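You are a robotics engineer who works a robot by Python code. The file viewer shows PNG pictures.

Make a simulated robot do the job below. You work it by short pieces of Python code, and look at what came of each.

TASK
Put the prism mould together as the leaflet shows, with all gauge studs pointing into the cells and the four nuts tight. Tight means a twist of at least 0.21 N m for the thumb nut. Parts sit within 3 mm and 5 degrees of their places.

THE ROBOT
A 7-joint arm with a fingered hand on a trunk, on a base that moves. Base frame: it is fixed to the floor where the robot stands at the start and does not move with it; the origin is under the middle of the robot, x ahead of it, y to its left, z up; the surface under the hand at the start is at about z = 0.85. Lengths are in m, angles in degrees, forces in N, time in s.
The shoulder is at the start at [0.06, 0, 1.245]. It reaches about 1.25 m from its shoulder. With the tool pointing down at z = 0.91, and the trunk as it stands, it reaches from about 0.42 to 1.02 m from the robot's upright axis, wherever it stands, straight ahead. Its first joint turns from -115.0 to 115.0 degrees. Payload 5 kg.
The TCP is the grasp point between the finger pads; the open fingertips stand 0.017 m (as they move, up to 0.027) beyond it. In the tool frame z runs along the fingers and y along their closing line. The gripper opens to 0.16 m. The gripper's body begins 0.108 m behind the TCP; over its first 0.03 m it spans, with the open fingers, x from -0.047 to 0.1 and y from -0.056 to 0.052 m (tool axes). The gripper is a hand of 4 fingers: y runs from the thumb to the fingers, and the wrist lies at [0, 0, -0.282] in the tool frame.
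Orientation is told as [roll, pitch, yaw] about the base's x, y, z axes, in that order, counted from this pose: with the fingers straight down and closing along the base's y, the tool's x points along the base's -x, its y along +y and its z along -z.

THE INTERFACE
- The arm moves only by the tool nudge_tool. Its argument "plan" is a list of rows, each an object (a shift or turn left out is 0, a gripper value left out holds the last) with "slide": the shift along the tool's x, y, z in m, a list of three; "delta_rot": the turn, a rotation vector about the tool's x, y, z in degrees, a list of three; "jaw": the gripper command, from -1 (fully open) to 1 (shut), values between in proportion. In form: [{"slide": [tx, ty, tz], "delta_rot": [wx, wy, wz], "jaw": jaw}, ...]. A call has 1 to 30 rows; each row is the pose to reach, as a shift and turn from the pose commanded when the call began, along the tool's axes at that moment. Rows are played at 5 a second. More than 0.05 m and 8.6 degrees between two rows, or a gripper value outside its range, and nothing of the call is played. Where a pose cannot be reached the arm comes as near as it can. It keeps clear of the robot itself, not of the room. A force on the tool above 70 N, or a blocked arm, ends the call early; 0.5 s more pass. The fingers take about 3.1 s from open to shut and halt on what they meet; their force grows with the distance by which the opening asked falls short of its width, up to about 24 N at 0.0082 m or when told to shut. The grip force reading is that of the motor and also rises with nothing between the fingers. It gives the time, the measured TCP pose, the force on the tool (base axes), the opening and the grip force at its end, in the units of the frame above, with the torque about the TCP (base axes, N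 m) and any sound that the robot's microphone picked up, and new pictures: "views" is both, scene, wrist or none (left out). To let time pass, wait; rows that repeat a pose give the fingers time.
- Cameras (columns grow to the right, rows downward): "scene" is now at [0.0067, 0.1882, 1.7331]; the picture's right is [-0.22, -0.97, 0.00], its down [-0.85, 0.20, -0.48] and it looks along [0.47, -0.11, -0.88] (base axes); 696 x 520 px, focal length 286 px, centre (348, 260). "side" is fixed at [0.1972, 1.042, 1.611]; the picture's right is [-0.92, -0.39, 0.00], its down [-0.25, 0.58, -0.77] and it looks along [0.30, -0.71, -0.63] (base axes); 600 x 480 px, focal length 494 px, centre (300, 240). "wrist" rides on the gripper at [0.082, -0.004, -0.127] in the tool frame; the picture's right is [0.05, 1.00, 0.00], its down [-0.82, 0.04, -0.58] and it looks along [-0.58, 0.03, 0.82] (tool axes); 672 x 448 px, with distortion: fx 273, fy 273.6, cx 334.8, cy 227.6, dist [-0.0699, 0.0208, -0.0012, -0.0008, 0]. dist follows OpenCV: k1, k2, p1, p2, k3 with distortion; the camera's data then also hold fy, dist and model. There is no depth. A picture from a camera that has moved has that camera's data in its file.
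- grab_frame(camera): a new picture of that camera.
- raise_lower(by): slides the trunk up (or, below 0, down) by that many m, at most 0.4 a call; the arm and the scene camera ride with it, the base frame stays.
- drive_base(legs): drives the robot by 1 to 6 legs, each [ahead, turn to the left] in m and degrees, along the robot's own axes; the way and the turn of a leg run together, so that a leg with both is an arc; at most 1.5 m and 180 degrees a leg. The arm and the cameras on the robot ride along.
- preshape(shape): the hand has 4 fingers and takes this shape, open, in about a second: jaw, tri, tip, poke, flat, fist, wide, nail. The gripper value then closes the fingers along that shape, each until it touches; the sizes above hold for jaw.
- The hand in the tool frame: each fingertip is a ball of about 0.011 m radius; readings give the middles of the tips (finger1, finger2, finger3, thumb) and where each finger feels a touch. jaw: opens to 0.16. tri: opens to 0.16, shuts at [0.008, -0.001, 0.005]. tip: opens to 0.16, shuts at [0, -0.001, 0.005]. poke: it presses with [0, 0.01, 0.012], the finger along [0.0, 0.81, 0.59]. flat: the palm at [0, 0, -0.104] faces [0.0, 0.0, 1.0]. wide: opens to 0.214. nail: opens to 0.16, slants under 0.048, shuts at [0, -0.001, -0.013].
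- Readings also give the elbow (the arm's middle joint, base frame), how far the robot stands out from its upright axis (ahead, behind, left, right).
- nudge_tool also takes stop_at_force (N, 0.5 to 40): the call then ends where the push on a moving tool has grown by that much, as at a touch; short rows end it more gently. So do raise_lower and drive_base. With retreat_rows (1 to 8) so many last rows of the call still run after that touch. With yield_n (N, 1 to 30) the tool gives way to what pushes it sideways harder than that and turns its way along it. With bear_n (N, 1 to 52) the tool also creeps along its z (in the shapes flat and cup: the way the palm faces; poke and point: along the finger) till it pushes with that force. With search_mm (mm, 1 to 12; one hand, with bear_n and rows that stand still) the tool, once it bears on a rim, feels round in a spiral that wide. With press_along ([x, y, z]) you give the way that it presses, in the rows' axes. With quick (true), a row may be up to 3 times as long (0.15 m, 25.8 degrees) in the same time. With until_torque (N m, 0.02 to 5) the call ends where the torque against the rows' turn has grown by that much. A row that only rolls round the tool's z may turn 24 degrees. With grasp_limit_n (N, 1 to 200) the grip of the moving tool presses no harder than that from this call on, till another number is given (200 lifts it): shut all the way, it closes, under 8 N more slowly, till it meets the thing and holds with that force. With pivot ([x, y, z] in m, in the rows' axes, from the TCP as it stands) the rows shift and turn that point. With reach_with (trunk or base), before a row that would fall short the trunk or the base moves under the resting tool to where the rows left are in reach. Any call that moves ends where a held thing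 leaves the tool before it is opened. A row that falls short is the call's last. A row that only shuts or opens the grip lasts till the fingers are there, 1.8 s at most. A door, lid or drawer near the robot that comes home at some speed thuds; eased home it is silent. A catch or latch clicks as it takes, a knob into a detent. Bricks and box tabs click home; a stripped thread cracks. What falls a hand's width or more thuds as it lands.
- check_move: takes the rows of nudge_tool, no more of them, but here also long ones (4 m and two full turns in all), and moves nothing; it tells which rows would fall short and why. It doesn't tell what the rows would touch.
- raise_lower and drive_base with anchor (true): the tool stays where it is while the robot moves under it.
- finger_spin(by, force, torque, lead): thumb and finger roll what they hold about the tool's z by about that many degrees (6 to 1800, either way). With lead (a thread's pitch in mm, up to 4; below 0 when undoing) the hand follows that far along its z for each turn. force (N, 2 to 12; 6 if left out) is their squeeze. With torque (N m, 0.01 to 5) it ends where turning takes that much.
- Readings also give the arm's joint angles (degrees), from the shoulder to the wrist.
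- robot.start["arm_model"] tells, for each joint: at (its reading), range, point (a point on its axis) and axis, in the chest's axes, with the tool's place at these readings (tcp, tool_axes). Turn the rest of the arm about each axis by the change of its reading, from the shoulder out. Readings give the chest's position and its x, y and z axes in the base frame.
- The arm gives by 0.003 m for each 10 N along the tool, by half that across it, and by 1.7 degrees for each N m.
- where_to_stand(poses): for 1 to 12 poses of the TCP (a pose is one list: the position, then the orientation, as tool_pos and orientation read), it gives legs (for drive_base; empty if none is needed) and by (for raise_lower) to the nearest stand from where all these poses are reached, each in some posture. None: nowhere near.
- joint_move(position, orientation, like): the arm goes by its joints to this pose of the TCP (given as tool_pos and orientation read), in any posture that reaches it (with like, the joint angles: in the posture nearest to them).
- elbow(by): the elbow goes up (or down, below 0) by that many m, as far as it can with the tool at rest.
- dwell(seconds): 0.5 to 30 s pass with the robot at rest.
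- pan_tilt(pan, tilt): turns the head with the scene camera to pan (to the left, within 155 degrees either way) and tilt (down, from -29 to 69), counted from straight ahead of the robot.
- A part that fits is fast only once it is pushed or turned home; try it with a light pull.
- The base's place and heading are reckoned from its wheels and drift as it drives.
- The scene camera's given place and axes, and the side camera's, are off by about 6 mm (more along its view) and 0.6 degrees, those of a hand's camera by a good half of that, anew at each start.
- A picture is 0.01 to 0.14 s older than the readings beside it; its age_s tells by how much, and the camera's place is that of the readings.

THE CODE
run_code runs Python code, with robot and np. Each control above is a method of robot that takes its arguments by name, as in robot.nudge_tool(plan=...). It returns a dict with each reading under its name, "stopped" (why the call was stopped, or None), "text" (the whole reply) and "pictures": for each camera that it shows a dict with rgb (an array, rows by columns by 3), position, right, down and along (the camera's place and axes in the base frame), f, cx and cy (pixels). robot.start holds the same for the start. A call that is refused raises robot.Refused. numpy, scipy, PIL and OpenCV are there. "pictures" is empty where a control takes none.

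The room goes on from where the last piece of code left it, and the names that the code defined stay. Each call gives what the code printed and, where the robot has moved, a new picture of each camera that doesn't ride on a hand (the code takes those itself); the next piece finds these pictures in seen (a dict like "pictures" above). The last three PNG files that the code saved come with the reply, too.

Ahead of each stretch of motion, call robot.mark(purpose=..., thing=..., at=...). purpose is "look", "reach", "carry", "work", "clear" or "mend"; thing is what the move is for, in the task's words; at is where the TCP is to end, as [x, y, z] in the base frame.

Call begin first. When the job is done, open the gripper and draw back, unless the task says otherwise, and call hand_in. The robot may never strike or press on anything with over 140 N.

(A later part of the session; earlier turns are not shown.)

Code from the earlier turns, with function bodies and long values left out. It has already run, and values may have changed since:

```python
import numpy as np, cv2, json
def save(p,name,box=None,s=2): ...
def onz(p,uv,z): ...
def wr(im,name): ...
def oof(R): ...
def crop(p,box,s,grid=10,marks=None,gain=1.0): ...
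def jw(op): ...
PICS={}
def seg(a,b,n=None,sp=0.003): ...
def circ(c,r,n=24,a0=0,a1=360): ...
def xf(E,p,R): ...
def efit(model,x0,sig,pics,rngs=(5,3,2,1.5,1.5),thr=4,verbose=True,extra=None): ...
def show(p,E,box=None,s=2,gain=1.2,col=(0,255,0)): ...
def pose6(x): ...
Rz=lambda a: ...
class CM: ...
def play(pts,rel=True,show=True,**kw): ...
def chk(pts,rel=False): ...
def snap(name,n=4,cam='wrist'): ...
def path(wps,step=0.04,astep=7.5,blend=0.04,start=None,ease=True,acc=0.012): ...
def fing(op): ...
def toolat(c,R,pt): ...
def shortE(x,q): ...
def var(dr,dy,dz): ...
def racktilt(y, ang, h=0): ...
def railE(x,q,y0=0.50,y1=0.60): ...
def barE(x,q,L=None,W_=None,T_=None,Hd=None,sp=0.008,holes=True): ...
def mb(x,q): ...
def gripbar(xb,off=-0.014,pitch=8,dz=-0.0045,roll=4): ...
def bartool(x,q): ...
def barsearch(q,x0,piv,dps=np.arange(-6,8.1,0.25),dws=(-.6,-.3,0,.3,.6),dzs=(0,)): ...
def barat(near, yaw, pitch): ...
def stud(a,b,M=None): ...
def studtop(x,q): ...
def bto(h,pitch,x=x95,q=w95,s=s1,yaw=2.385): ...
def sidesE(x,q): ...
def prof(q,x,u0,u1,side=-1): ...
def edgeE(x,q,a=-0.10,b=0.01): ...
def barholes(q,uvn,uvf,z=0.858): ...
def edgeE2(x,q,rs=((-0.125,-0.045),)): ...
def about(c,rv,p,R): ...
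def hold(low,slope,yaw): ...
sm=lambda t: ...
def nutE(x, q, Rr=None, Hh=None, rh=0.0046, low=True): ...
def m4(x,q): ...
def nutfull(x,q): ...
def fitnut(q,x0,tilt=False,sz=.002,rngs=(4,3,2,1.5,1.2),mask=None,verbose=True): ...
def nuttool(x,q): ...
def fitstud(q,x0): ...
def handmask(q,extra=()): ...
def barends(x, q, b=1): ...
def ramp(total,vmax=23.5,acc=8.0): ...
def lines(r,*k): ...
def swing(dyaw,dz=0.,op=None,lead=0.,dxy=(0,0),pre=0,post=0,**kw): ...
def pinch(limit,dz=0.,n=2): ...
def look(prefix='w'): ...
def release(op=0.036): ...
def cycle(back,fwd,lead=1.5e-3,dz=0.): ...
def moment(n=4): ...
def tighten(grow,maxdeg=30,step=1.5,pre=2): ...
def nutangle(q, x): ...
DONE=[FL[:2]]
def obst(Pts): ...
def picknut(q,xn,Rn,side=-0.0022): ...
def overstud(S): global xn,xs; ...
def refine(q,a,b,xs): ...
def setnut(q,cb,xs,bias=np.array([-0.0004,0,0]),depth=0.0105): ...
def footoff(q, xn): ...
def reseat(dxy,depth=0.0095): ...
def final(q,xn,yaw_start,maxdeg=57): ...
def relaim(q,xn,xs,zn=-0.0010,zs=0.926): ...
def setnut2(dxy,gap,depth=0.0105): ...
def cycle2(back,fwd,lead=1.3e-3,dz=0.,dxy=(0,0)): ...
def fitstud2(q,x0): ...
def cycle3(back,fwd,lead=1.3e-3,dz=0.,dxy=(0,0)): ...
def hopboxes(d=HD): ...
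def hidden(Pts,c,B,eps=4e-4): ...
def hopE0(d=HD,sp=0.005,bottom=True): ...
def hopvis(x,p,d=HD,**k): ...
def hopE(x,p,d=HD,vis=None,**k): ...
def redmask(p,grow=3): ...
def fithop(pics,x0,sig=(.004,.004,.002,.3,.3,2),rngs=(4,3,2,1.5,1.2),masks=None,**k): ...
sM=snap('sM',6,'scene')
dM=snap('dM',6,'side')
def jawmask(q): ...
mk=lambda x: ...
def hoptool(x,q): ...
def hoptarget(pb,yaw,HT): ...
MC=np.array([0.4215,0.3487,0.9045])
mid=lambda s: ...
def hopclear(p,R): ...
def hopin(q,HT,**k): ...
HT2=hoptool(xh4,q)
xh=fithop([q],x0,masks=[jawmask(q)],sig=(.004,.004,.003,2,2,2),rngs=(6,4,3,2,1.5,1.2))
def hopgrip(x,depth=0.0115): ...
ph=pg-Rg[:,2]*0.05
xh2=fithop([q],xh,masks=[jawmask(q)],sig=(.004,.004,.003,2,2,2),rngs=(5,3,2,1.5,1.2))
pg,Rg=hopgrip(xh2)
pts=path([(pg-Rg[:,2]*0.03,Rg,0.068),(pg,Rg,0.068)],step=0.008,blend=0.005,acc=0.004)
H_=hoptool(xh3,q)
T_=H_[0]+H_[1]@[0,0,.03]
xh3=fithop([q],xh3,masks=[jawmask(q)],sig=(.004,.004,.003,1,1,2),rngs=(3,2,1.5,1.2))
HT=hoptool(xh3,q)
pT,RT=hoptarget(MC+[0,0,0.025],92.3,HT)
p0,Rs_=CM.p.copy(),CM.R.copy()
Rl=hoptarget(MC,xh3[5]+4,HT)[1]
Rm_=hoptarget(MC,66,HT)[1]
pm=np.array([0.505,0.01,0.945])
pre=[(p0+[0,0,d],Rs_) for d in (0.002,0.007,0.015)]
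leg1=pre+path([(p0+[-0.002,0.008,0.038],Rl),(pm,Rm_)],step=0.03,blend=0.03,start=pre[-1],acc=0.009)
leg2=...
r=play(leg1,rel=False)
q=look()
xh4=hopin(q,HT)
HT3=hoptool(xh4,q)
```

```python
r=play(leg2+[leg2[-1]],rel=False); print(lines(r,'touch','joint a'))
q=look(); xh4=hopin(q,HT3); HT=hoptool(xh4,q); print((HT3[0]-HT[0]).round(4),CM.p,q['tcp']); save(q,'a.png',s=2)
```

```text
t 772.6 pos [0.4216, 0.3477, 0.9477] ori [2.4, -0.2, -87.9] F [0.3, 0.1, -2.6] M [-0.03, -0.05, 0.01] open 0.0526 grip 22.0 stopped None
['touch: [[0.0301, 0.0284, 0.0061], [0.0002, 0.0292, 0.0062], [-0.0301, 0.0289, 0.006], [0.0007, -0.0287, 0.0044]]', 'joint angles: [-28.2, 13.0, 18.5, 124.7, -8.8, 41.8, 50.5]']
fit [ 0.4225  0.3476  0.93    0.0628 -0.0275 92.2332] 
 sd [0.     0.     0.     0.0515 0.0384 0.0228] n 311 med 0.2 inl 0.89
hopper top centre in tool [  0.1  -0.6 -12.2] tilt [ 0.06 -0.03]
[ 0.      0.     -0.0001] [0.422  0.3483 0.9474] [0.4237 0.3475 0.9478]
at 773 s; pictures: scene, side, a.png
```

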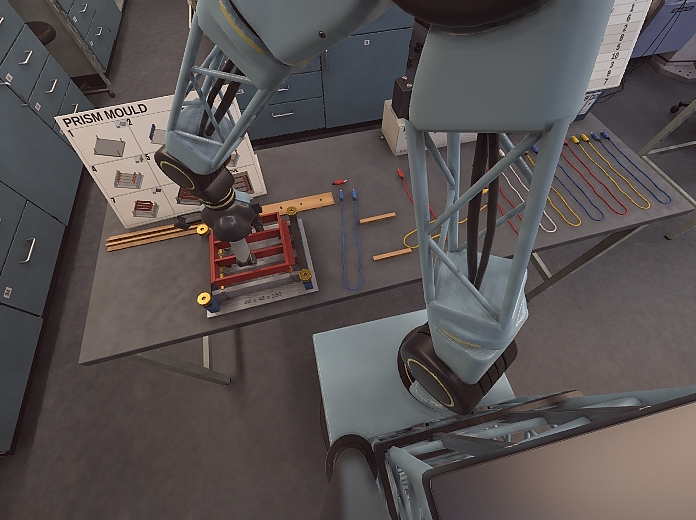

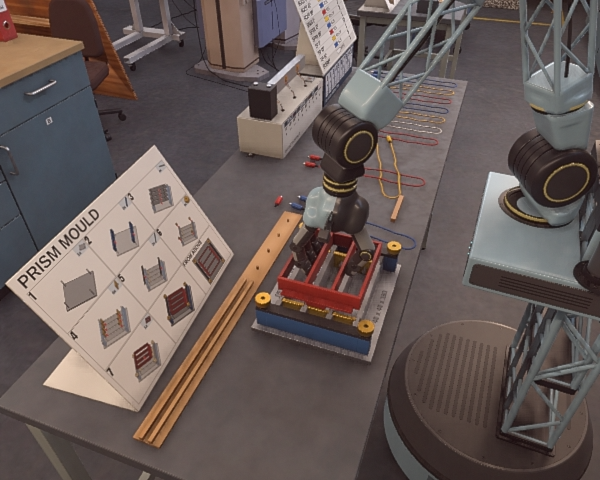

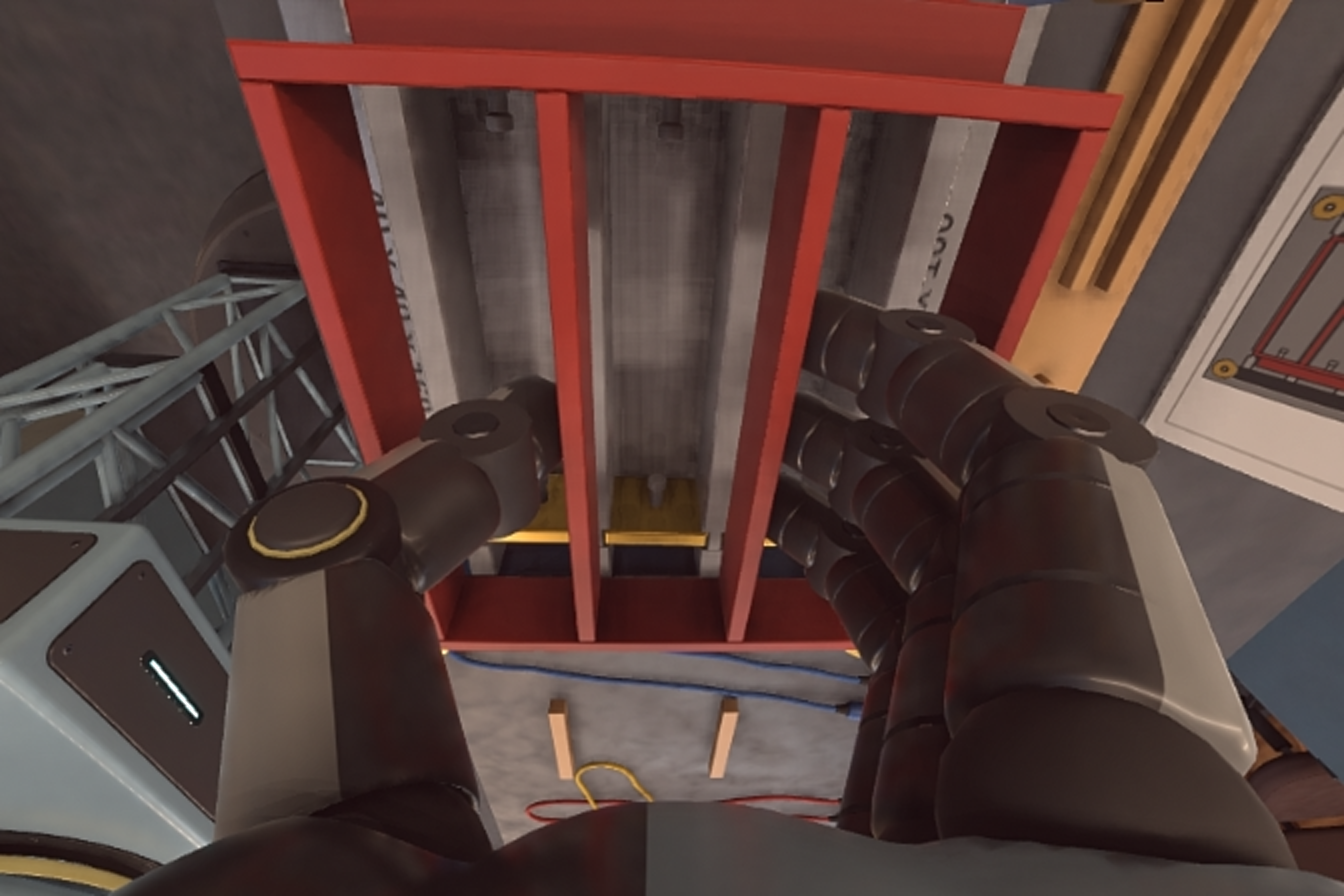

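```python
def mouldE0():
    E=[]
    for i in range(4):
        cx=-0.078+0.052*i
        for s in (-1,1):
            E.append(seg([cx+s*.0058,-.076,0],[cx+s*.0058,.076,0],sp=.006)); E.append(seg([cx+s*.0058,-.106,0],[cx+s*.0058,-.091,0],sp=.003))
            for yy in (.079,.089): E.append(seg([cx+s*.0036,-yy,0],[cx+s*.0054,-yy,0],n=2))
    for cx in (-.052,0,.052):
        for yy in (-.0802,-.0878): E.append(seg([cx-.019,yy,-.0003],[cx+.019,yy,-.0003],n=12))
        E.append(seg([cx-.018,-.080,-.04],[cx+.018,-.080,-.04],n=10))
    return np.vstack(E)
def fitmould(q,xhop,x0,sig=(.003,.003,.0007,.15,.15,.6)):
    E0=mouldE0(); W_=xf(E0,*pose6(x0)); po,Ro=pose6(xhop); B=hopboxes().copy(); B[:,0]-=.0012; B[:,1]+=.0012
    v=~hidden((W_[:,:3]-po)@Ro,Ro.T@(q['position']-po),B)
    q2=dict(q); q2['mask']=jawmask(q)
    x=efit(lambda x,p:xf(E0[v],*pose6(x)),x0,sig,[q2],rngs=(3,2,1.5,1.2),thr=3)
    return x,xf(E0[v],*pose6(x))
xm,Em=fitmould(q,xh4,np.r_[MC+[0.001,-0.001,0.0004],0,0,2.3])
print('hopper - mould (mould axes, mm)',(pose6(xm)[1].T@(xh4[:3]-xm[:3])*1000).round(1),'yaw',round(xh4[5]-90-xm[5],2))
wr(show(q,Em,(160,20,520,310),s=3.7,gain=1.5),'b.png'); wr(show(q,Em,(230,215,410,305),s=7.5,gain=1.5),'a.png')
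s_=snap('sP',6,'scene'); d_=snap('dP',6,'side')
wr(np.hstack([crop(s_,(185,195,335,325),5,gain=1.2,grid=0)[:640],crop(d_,(240,210,420,370),4,gain=1.2,grid=0)]),'c.png')
```

```text
fit [ 0.4212  0.349   0.9059  0.0929 -0.1616  2.3883] 
 sd [0.0001 0.0003 0.0002 0.1219 0.1192 0.0589] n 146 med 0.31 inl 0.73
hopper - mould (mould axes, mm) [ 1.3 -1.4 24. ] yaw -0.16
at 773 s; pictures: b.png, a.png, c.png
```

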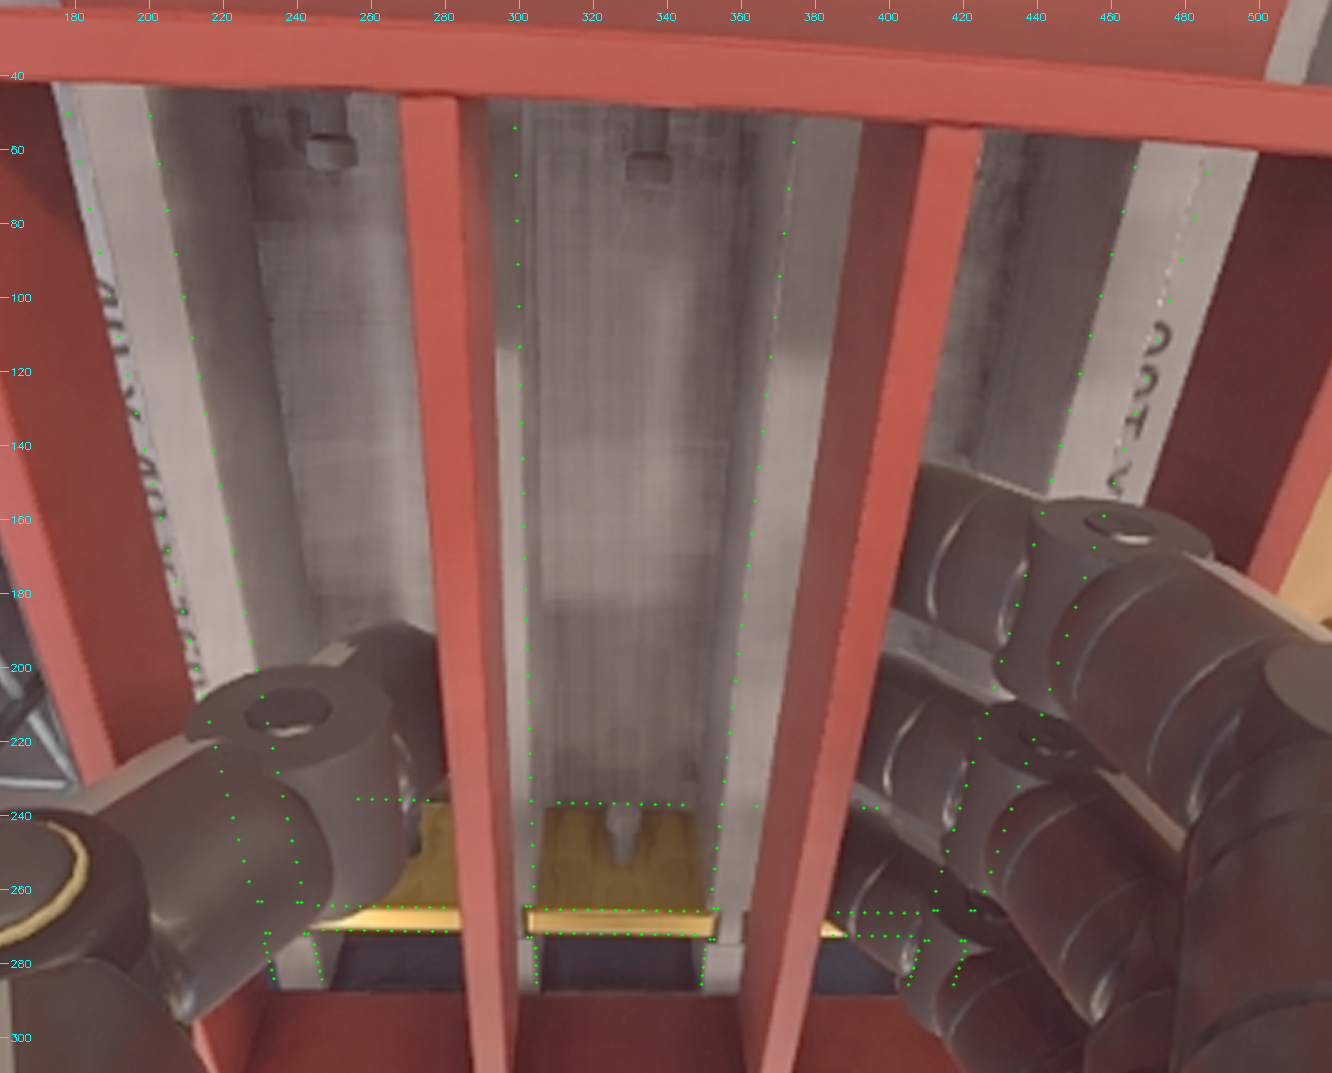

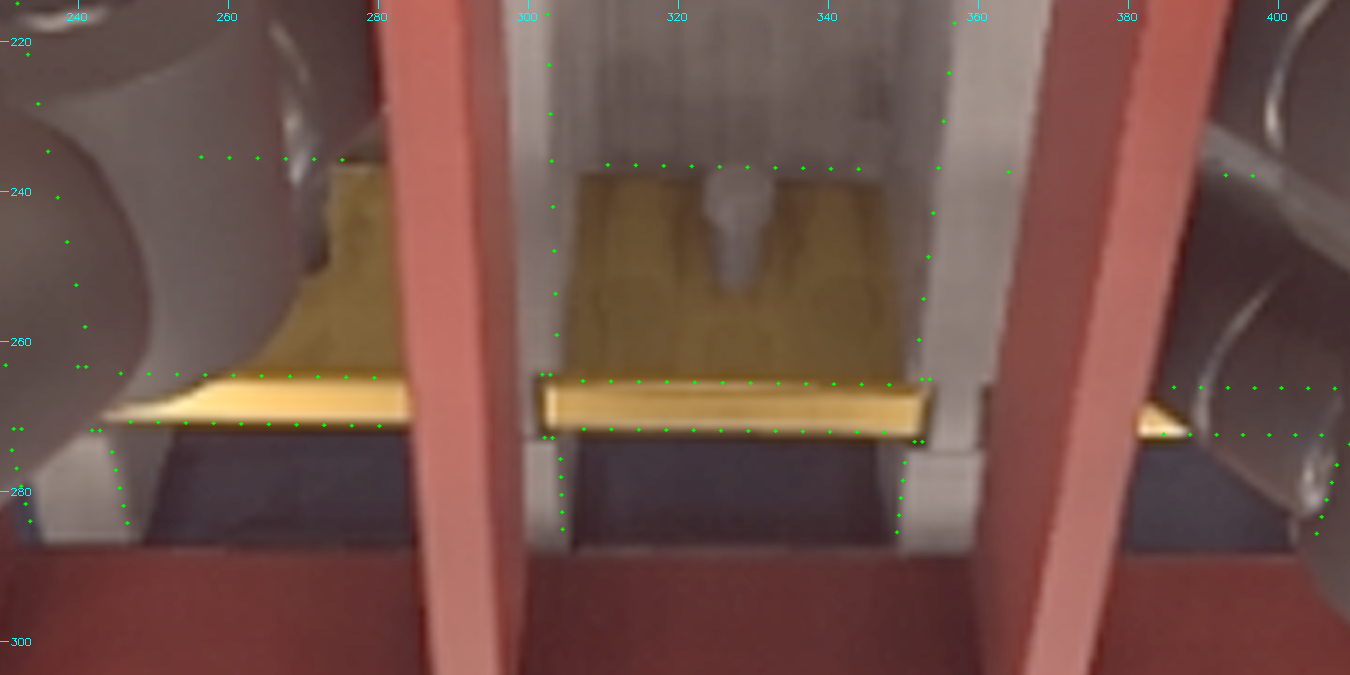

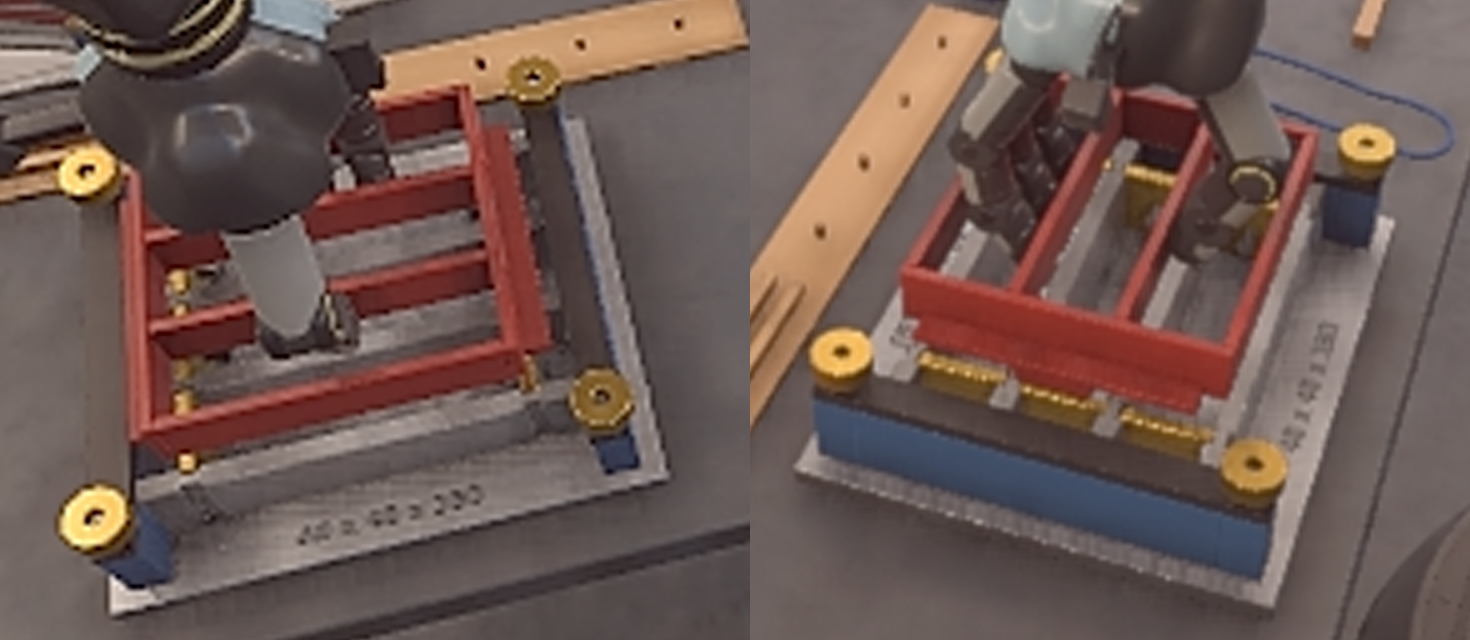

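```python
Rm=Rz(2.3); hb=xh4[:3]
for nm,uv,z in (('near mid end',(335,68.5),0.8875),('near left end',(249,65),0.8875),('far mid end',(328,240.2),0.885)):
    print(nm,(Rm.T@(onz(q,np.array([uv],float),z)[0]-hb)*1000).round(1))
def fitnuts(p):
    out=[]
    for n_ in DONE:
        x0=np.r_[n_,0.933]
        out.append(efit(lambda x,p:circ(x,0.0143,28),x0,[.004,.004,.00005],[p],rngs=(3,2,1.5,1.2),thr=4,verbose=False))
    return np.array(out)
NS,ND=fitnuts(sM),fitnuts(dM); print(NS.mean(0),ND.mean(0)); print((NS-np.c_[DONE,[.933]*4]).round(4)); print((ND-np.c_[DONE,[.933]*4]).round(4))
for p,N_,pm_ in ((s_,NS,sM),(d_,ND,dM)):
    p=dict(p)
    for k in ('position','right','down','along'): p[k]=pm_[k]
    x=fithop([p],np.r_[hb[:2]+(N_.mean(0)[:2]-MC[:2]),0.9295,0,0,92.3],sig=(.003,.003,.0001,.01,.01,1),rngs=(1.5,1.2,1),bottom=False)
    print('   hopper - nuts',(Rm.T@(x[:3]-N_.mean(0))*1000).round(1))
    wr(show(p,np.vstack([hopE(x,p,bottom=False)]+[circ(n_,0.0143,20) for n_ in N_]),(185,195,335,325) if pm_ is sM else (240,210,420,370),s=7,gain=1.2),'a.png' if pm_ is sM else 'b.png')
```

```text
near mid end [ -1.3  66.7 -42.5]
near left end [-52.9  66.7 -42.5]
far mid end [ -1.  -67.5 -45. ]
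[0.4211 0.3489 0.933 ] [0.421  0.3507 0.933 ]
[[-0.0008  0.0006 -0.    ]
 [ 0.0002  0.0017  0.    ]
 [-0.001  -0.0004  0.    ]
 [ 0.      0.0002  0.    ]]
[[-0.0009  0.0028 -0.    ]
 [-0.0002  0.0032 -0.    ]
 [-0.0006  0.0019 -0.    ]
 [-0.0004  0.0013 -0.    ]]
fit [ 0.4246  0.3485  0.9295  0.0002 -0.0013 92.1654] 
 sd [0.0002 0.0002 0.0001 0.01   0.01   0.1225] n 275 med 0.2 inl 0.84
   hopper - nuts [ 3.4 -0.6 -3.5]
fit [ 0.4237  0.3487  0.9295  0.0002  0.0004 92.3454] 
 sd [0.0001 0.0002 0.0001 0.01   0.01   0.0962] n 289 med 0.09 inl 0.9
   hopper - nuts [ 2.5 -2.1 -3.5]
at 773 s; pictures: a.png, b.png
```

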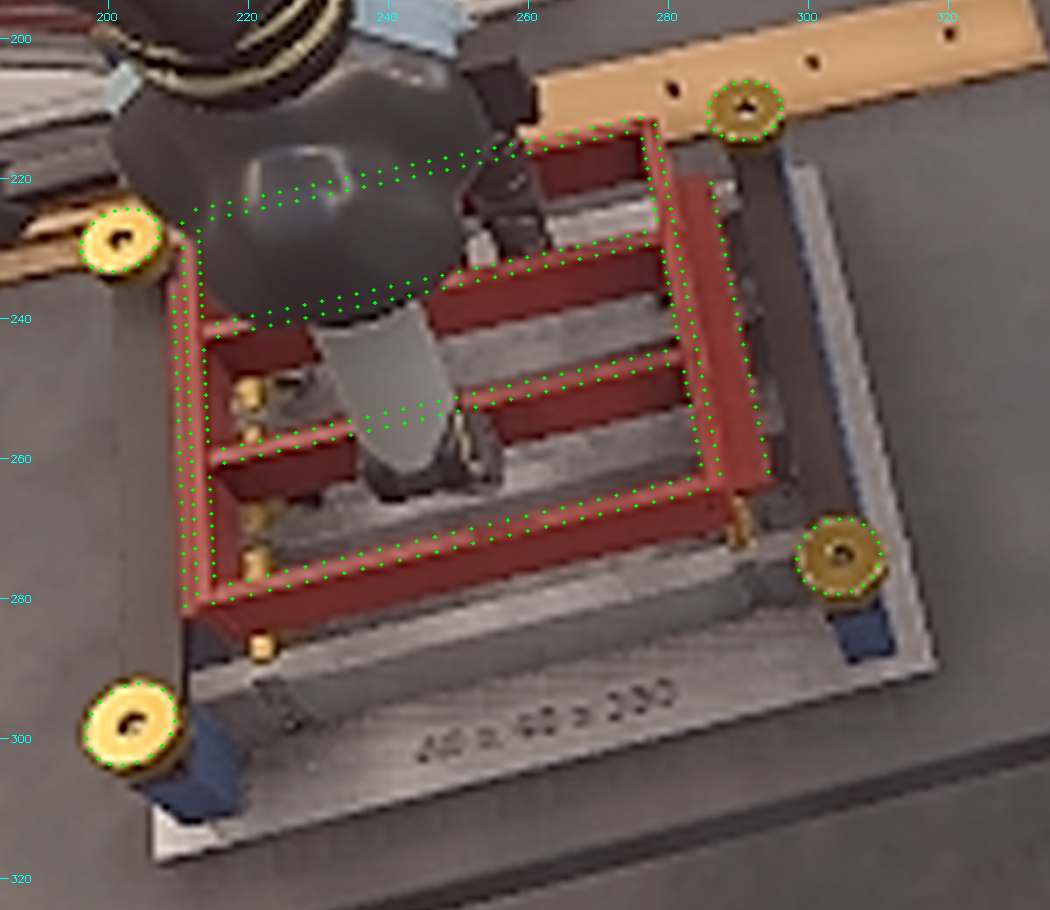

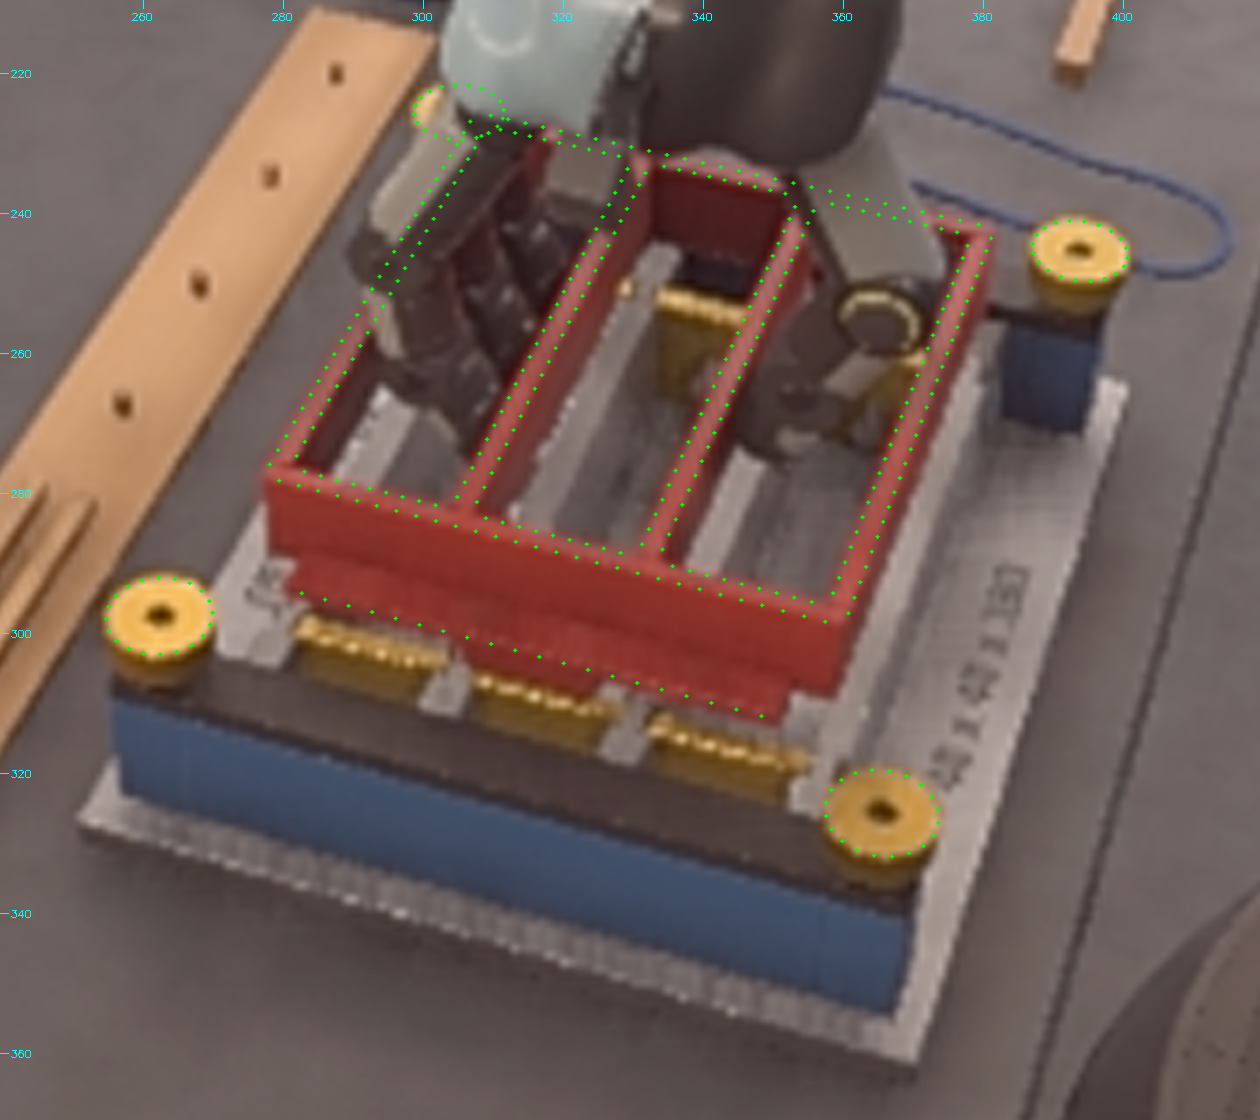

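```python
p,R=CM.p.copy(),CM.R.copy(); d=Rz(2.3)@[-0.0014,0.0003,0]; R2=Rz(0.1)@R; z0=p[2]
ds=[0.002,0.006,0.010,0.013,0.015,0.017,0.0195,0.022,0.024,0.0255,0.027,0.0285,0.0285]
r=play([(p+d*min(1,(i+1)/2)-[0,0,z],R2) for i,z in enumerate(ds)],rel=False,stop_at_force=4.5); print('sank',z0-r['tool_pos'][2],lines(r,'touch','heard'))
q=look(); xh5=hopin(q,HT); HT5=hoptool(xh5,q)
xm,Em=fitmould(q,xh5,np.r_[xh5[:2],xh5[2]-max(0,0.0248-(z0-r['tool_pos'][2])),0,0,2.3],sig=(.003,.003,.002,.15,.15,.6))
print('hopper - mould (mould axes, mm)',(pose6(xm)[1].T@(xh5[:3]-xm[:3])*1000).round(1),'yaw',round(xh5[5]-90-xm[5],2))
wr(show(q,Em,(140,10,540,330),s=3.3,gain=1.5),'b.png')
```

```text
t 775.5 pos [0.421, 0.3499, 0.9228] ori [2.4, -0.3, -87.9] F [-0.2, -0.7, -1.5] M [-0.05, -0.05, -0.01] open 0.0526 grip 22.6 stopped stopped in row 12: the force on the tool changed by as much as was asked; the commanded pose now lies on the row's line, as far along as the tool got
sank 0.024560837068839936 ['touch: [[0.0304, 0.0288, 0.0056], [-0.0005, 0.0284, 0.0063], [-0.0305, 0.0284, 0.0069], [-0.0006, -0.0293, 0.0037]]']
fit [ 0.4212  0.3493  0.9059  0.0599  0.2939 92.2197] 
 sd [0.     0.     0.     0.0526 0.0383 0.0226] n 309 med 0.22 inl 0.94
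hopper top centre in tool [  0.2  -0.5 -12.1] tilt [0.06 0.29]
fit [ 0.4219  0.3479  0.9061 -0.0003  0.0024  2.2453] 
 sd [0.0001 0.0004 0.0002 0.1364 0.1134 0.0704] n 82 med 0.26 inl 0.83
hopper - mould (mould axes, mm) [-0.6  1.5 -0.2] yaw -0.03
at 775 s; pictures: scene, side, b.png
```

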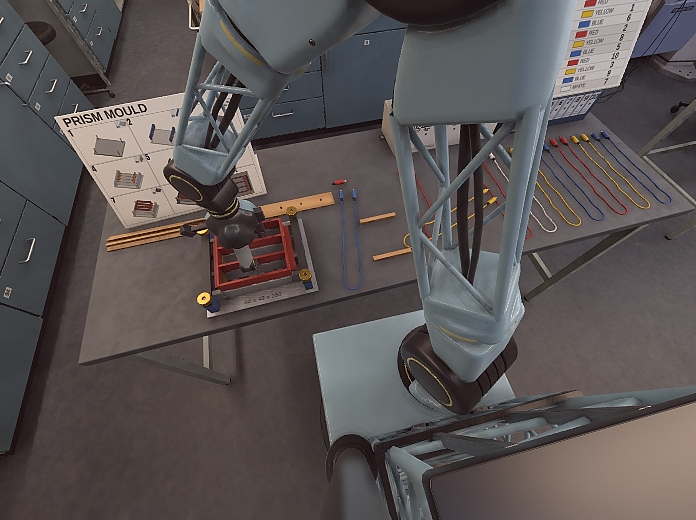

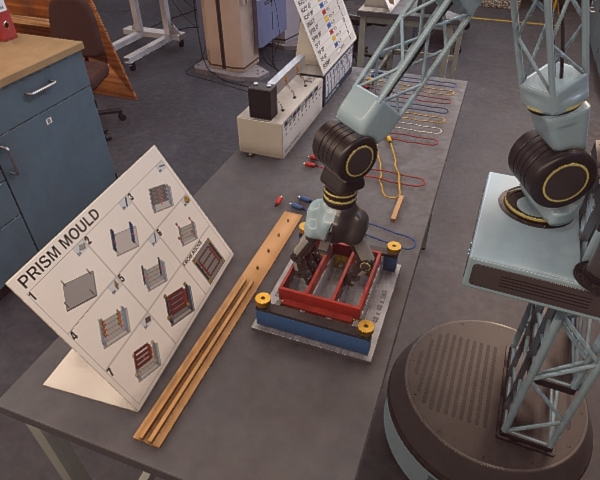

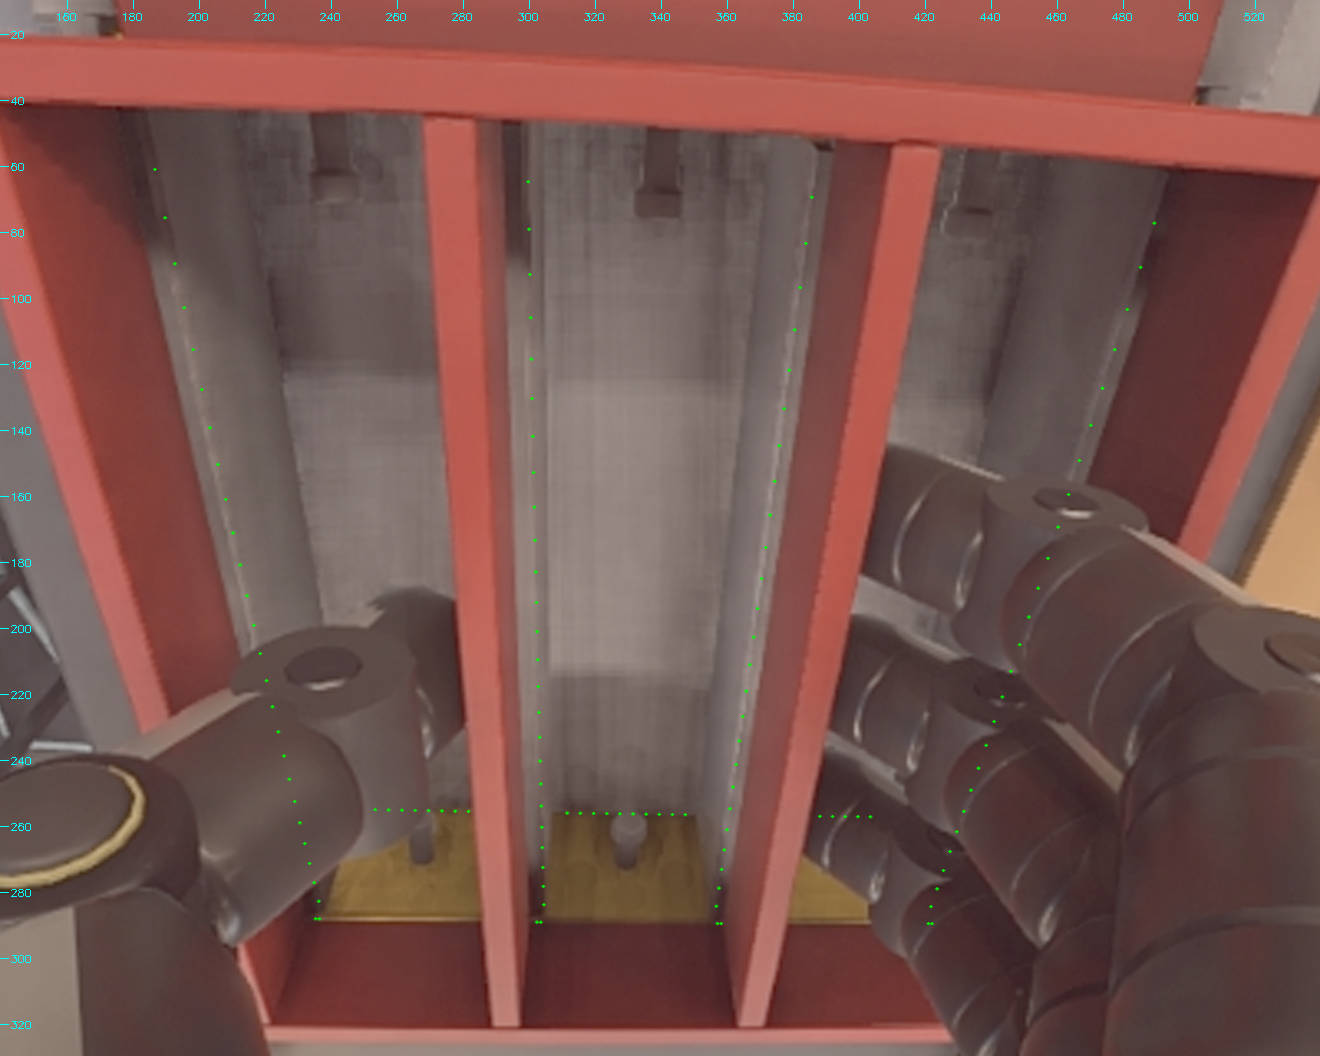

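```python
hb=xh5[:3]
for nm,uv,z in (('near mid end',(339.5,75.5),0.8885),('near left end',(241.5,71),0.8885),('far mid end',(330.5,261.5),0.886)):
    print(nm,(Rm.T@(onz(q,np.array([uv],float),z)[0]-hb)*1000).round(1))
p,R=CM.p.copy(),CM.R.copy(); pe=p+[0,0,0.13]
robot.mark(purpose='clear',thing='hopper',at=pe.round(3).tolist())
r=play([(p,R,0.068)],rel=False); print(lines(r,'touch','heard'))
assert r['opening']>0.063 and not lines(r,'touch')
pts=[(p+[0,0,z],R,0.068) for z in (0.003,0.010,0.021,0.036)]
pts+=path([(pe,R,0.075)],step=0.03,acc=0.012,start=pts[-1][:2])
r=play(pts,rel=False); print(lines(r,'touch','heard'))
q=look(); save(q,'a.png',s=2)
xh6=fithop([q],xh5,masks=[jawmask(q)],sig=(.004,.004,.003,1,1,2),rngs=(3,2,1.5,1.2))
```

```text
near mid end [  0.2  65.8 -17.4]
near left end [-51.3  66.1 -17.4]
far mid end [  0.7 -69.6 -19.9]
t 776.8 pos [0.4211, 0.3501, 0.9226] ori [2.4, -0.2, -87.9] F [0.0, 0.1, -0.4] M [0.0, -0.03, 0.02] open 0.0677 grip 0.1 stopped None
[]
t 779.2 pos [0.4211, 0.3481, 1.052] ori [2.4, -0.1, -87.9] F [-0.7, 0.8, -0.7] M [0.02, 0.0, -0.01] open 0.0741 grip 0.1 stopped None
[]
fit [ 0.4203  0.3496  0.9053  0.1569  0.2508 92.0656] 
 sd [0.     0.     0.0001 0.0924 0.0849 0.0318] n 458 med 0.13 inl 0.97
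at 779 s; pictures: scene, side, a.png
```

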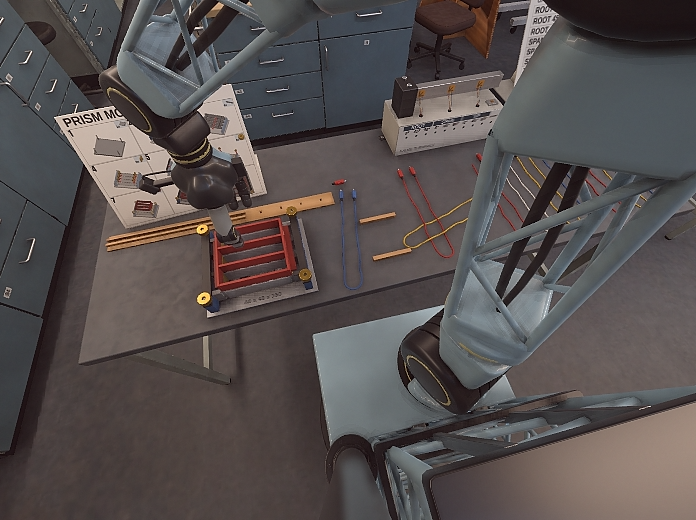

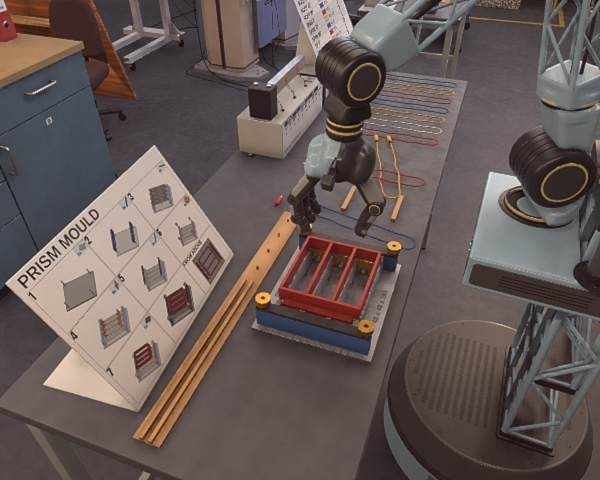

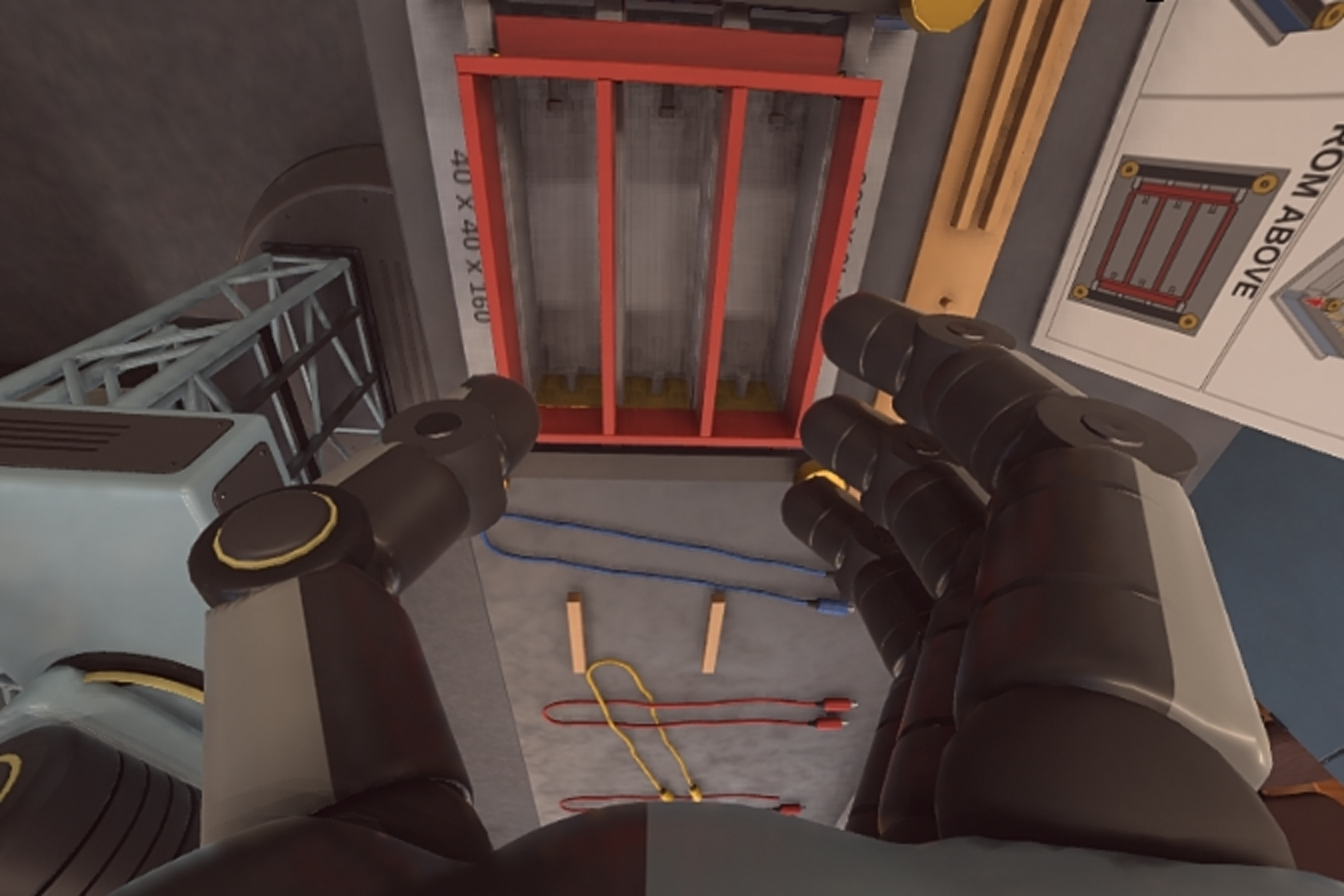

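```python
s_=snap('sF',8,'scene'); d_=snap('dF',8,'side')
for p,box,nm in ((s_,(185,195,335,325),'a.png'),(d_,(240,210,420,370),'b.png')):
    N_=fitnuts(p)
    x=fithop([p],np.r_[N_.mean(0)[:2],0.9045,0,0,92.3],sig=(.003,.003,.00005,.01,.01,1),rngs=(1.5,1.2,1),bottom=False)
    print('   hopper - nuts',(Rm.T@(x[:3]-N_.mean(0))*1000).round(1),'nut spacing',np.linalg.norm(N_[0]-N_[1]).round(4),np.linalg.norm(N_[0]-N_[2]).round(4),np.linalg.norm(N_[3]-N_[2]).round(4),np.linalg.norm(N_[3]-N_[1]).round(4))
    if nm=='a.png': A_=crop(p,box,5,gain=1.2,grid=0)[:640]
    else: wr(np.hstack([A_,crop(p,box,4,gain=1.2,grid=0)]),'a.png')
po,Ro=pose6(xh6)
def ring(z,ys): return np.vstack([xf(seg((y,-.085,z),(y,.085,z),n=40),po,Ro) for y in ys])
E_=np.vstack([ring(0.0085,(0.108,-0.108,-0.128)),ring(0.004,(0.1,))])
wr(np.vstack([show(q,E_,(220,0,500,60),s=4.8,gain=1.6),show(q,E_,(220,185,500,255),s=4.8,gain=1.6)]),'b.png')
wr(np.vstack([np.hstack([PICS['side0']['rgb'],d_['rgb']]),np.hstack([PICS['scene0']['rgb'][40:520,48:648],s_['rgb'][40:520,48:648]])]),'c.png')
```

```text
fit [ 0.4232  0.3499  0.9045 -0.0003 -0.0012 92.3611] 
 sd [0.0001 0.0001 0.     0.01   0.01   0.1123] n 343 med 0.14 inl 0.9
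   hopper - nuts [  2.3   1.  -28.5] nut spacing 0.1994 0.2362 0.199 0.236
fit [ 0.4221  0.3492  0.9045 -0.      0.0016 92.318 ] 
 sd [0.0001 0.0002 0.     0.01   0.01   0.0837] n 330 med 0.08 inl 0.99
   hopper - nuts [  1.2  -1.4 -28.5] nut spacing 0.2001 0.2364 0.1995 0.2362
at 779 s; pictures: a.png, b.png, c.png
```

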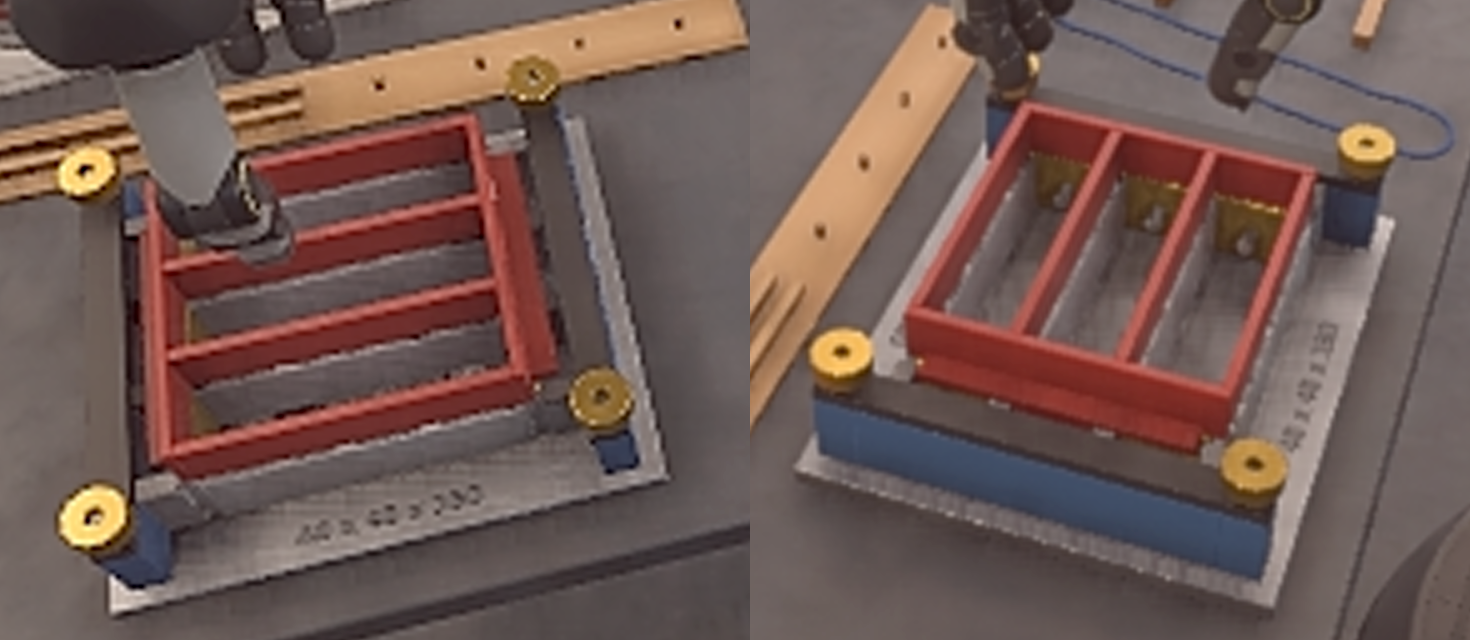

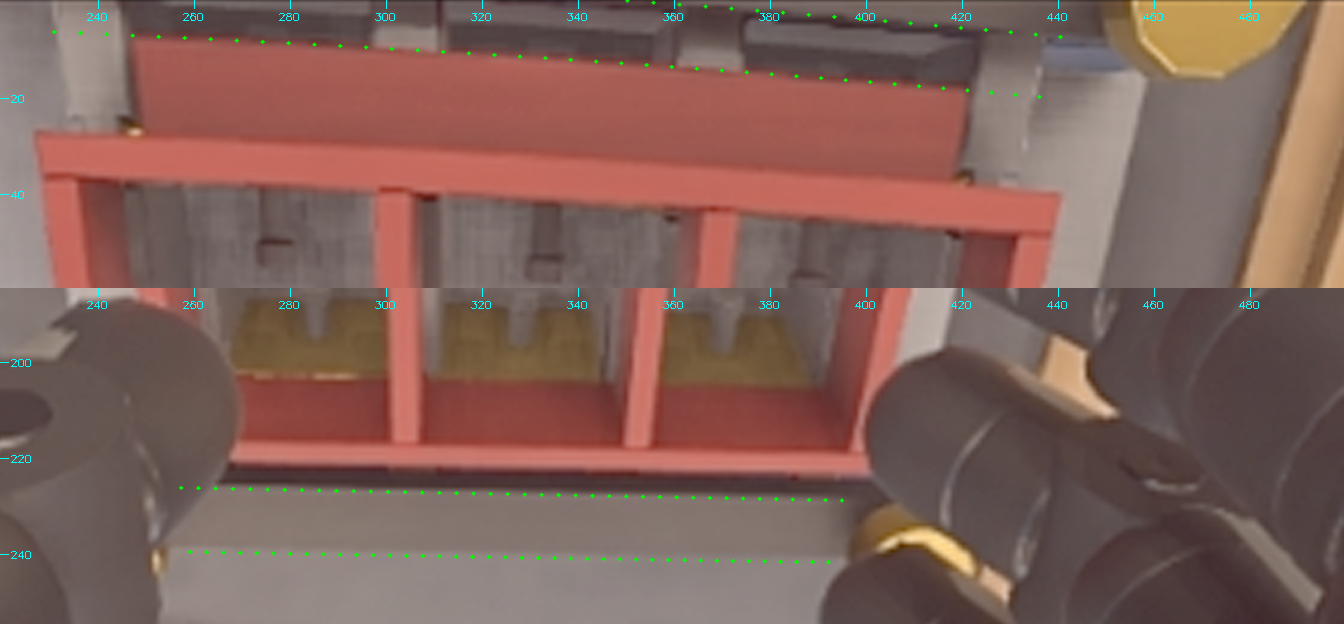

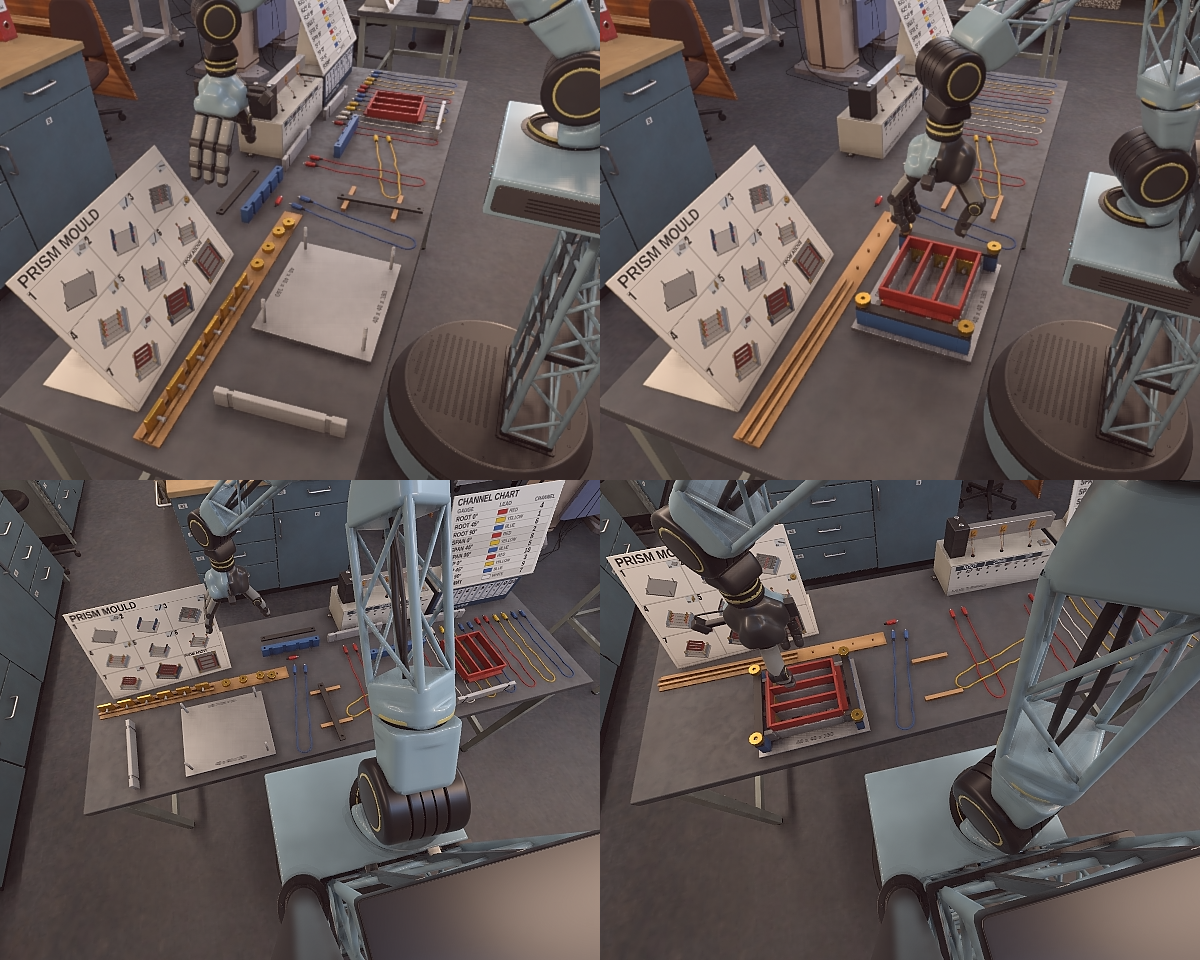

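```python
p,R=CM.p.copy(),CM.R.copy(); pe=np.array([0.46,0.27,1.13])
pts=path([(pe,R,0.16)],step=0.025,acc=0.008,start=(p,R)); print(len(pts),chk(pts)); assert 'every row' in chk(pts)
robot.mark(purpose='clear',thing='prism mould',at=pe.tolist())
r=play(pts+[pts[-1]],rel=False)
s_=snap('sG',8,'scene'); d_=snap('dG',8,'side')
wr(np.hstack([crop(s_,(185,195,335,325),5,gain=1.2,grid=0)[:640],crop(d_,(240,210,420,370),4,gain=1.2,grid=0)]),'a.png')
rows=[]
NS,ND=fitnuts(s_),fitnuts(d_)
for dz in (0.9045,0.906,0.9075):
    o=[]
    for p,N_ in ((s_,NS),(d_,ND)):
        p2=dict(p); p2['mask']=redmask(p); x0=np.r_[N_.mean(0)[:2],dz,0,0,92.3]; v=hopvis(x0,p,bottom=False)
        x=efit(lambda x,p:hopE(x,p,vis=v,bottom=False),x0,(.003,.003,.00005,.01,.01,1),[p2],rngs=(1.5,1.2,1),verbose=False)
        o.append((Rm.T@(x[:3]-N_.mean(0))*1000).round(1))
    print(dz,o)
```

```text
7 every row is in reach
t 781.0 pos [0.4607, 0.2691, 1.1315] ori [2.3, -0.1, -87.8] F [0.3, -0.3, -0.8] M [-0.02, 0.02, 0.01] open 0.16 grip 0.1 stopped None
0.9045 [array([  2.3,   1. , -28.5]), array([  1. ,  -1.6, -28.5])]
0.906 [array([  1.4,   0.6, -27. ]), array([  0.6,  -0.1, -27. ])]
0.9075 [array([  0.3,   0.3, -25.5]), array([  0.2,   1.4, -25.5])]
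at 781 s; pictures: scene, side, a.png
```

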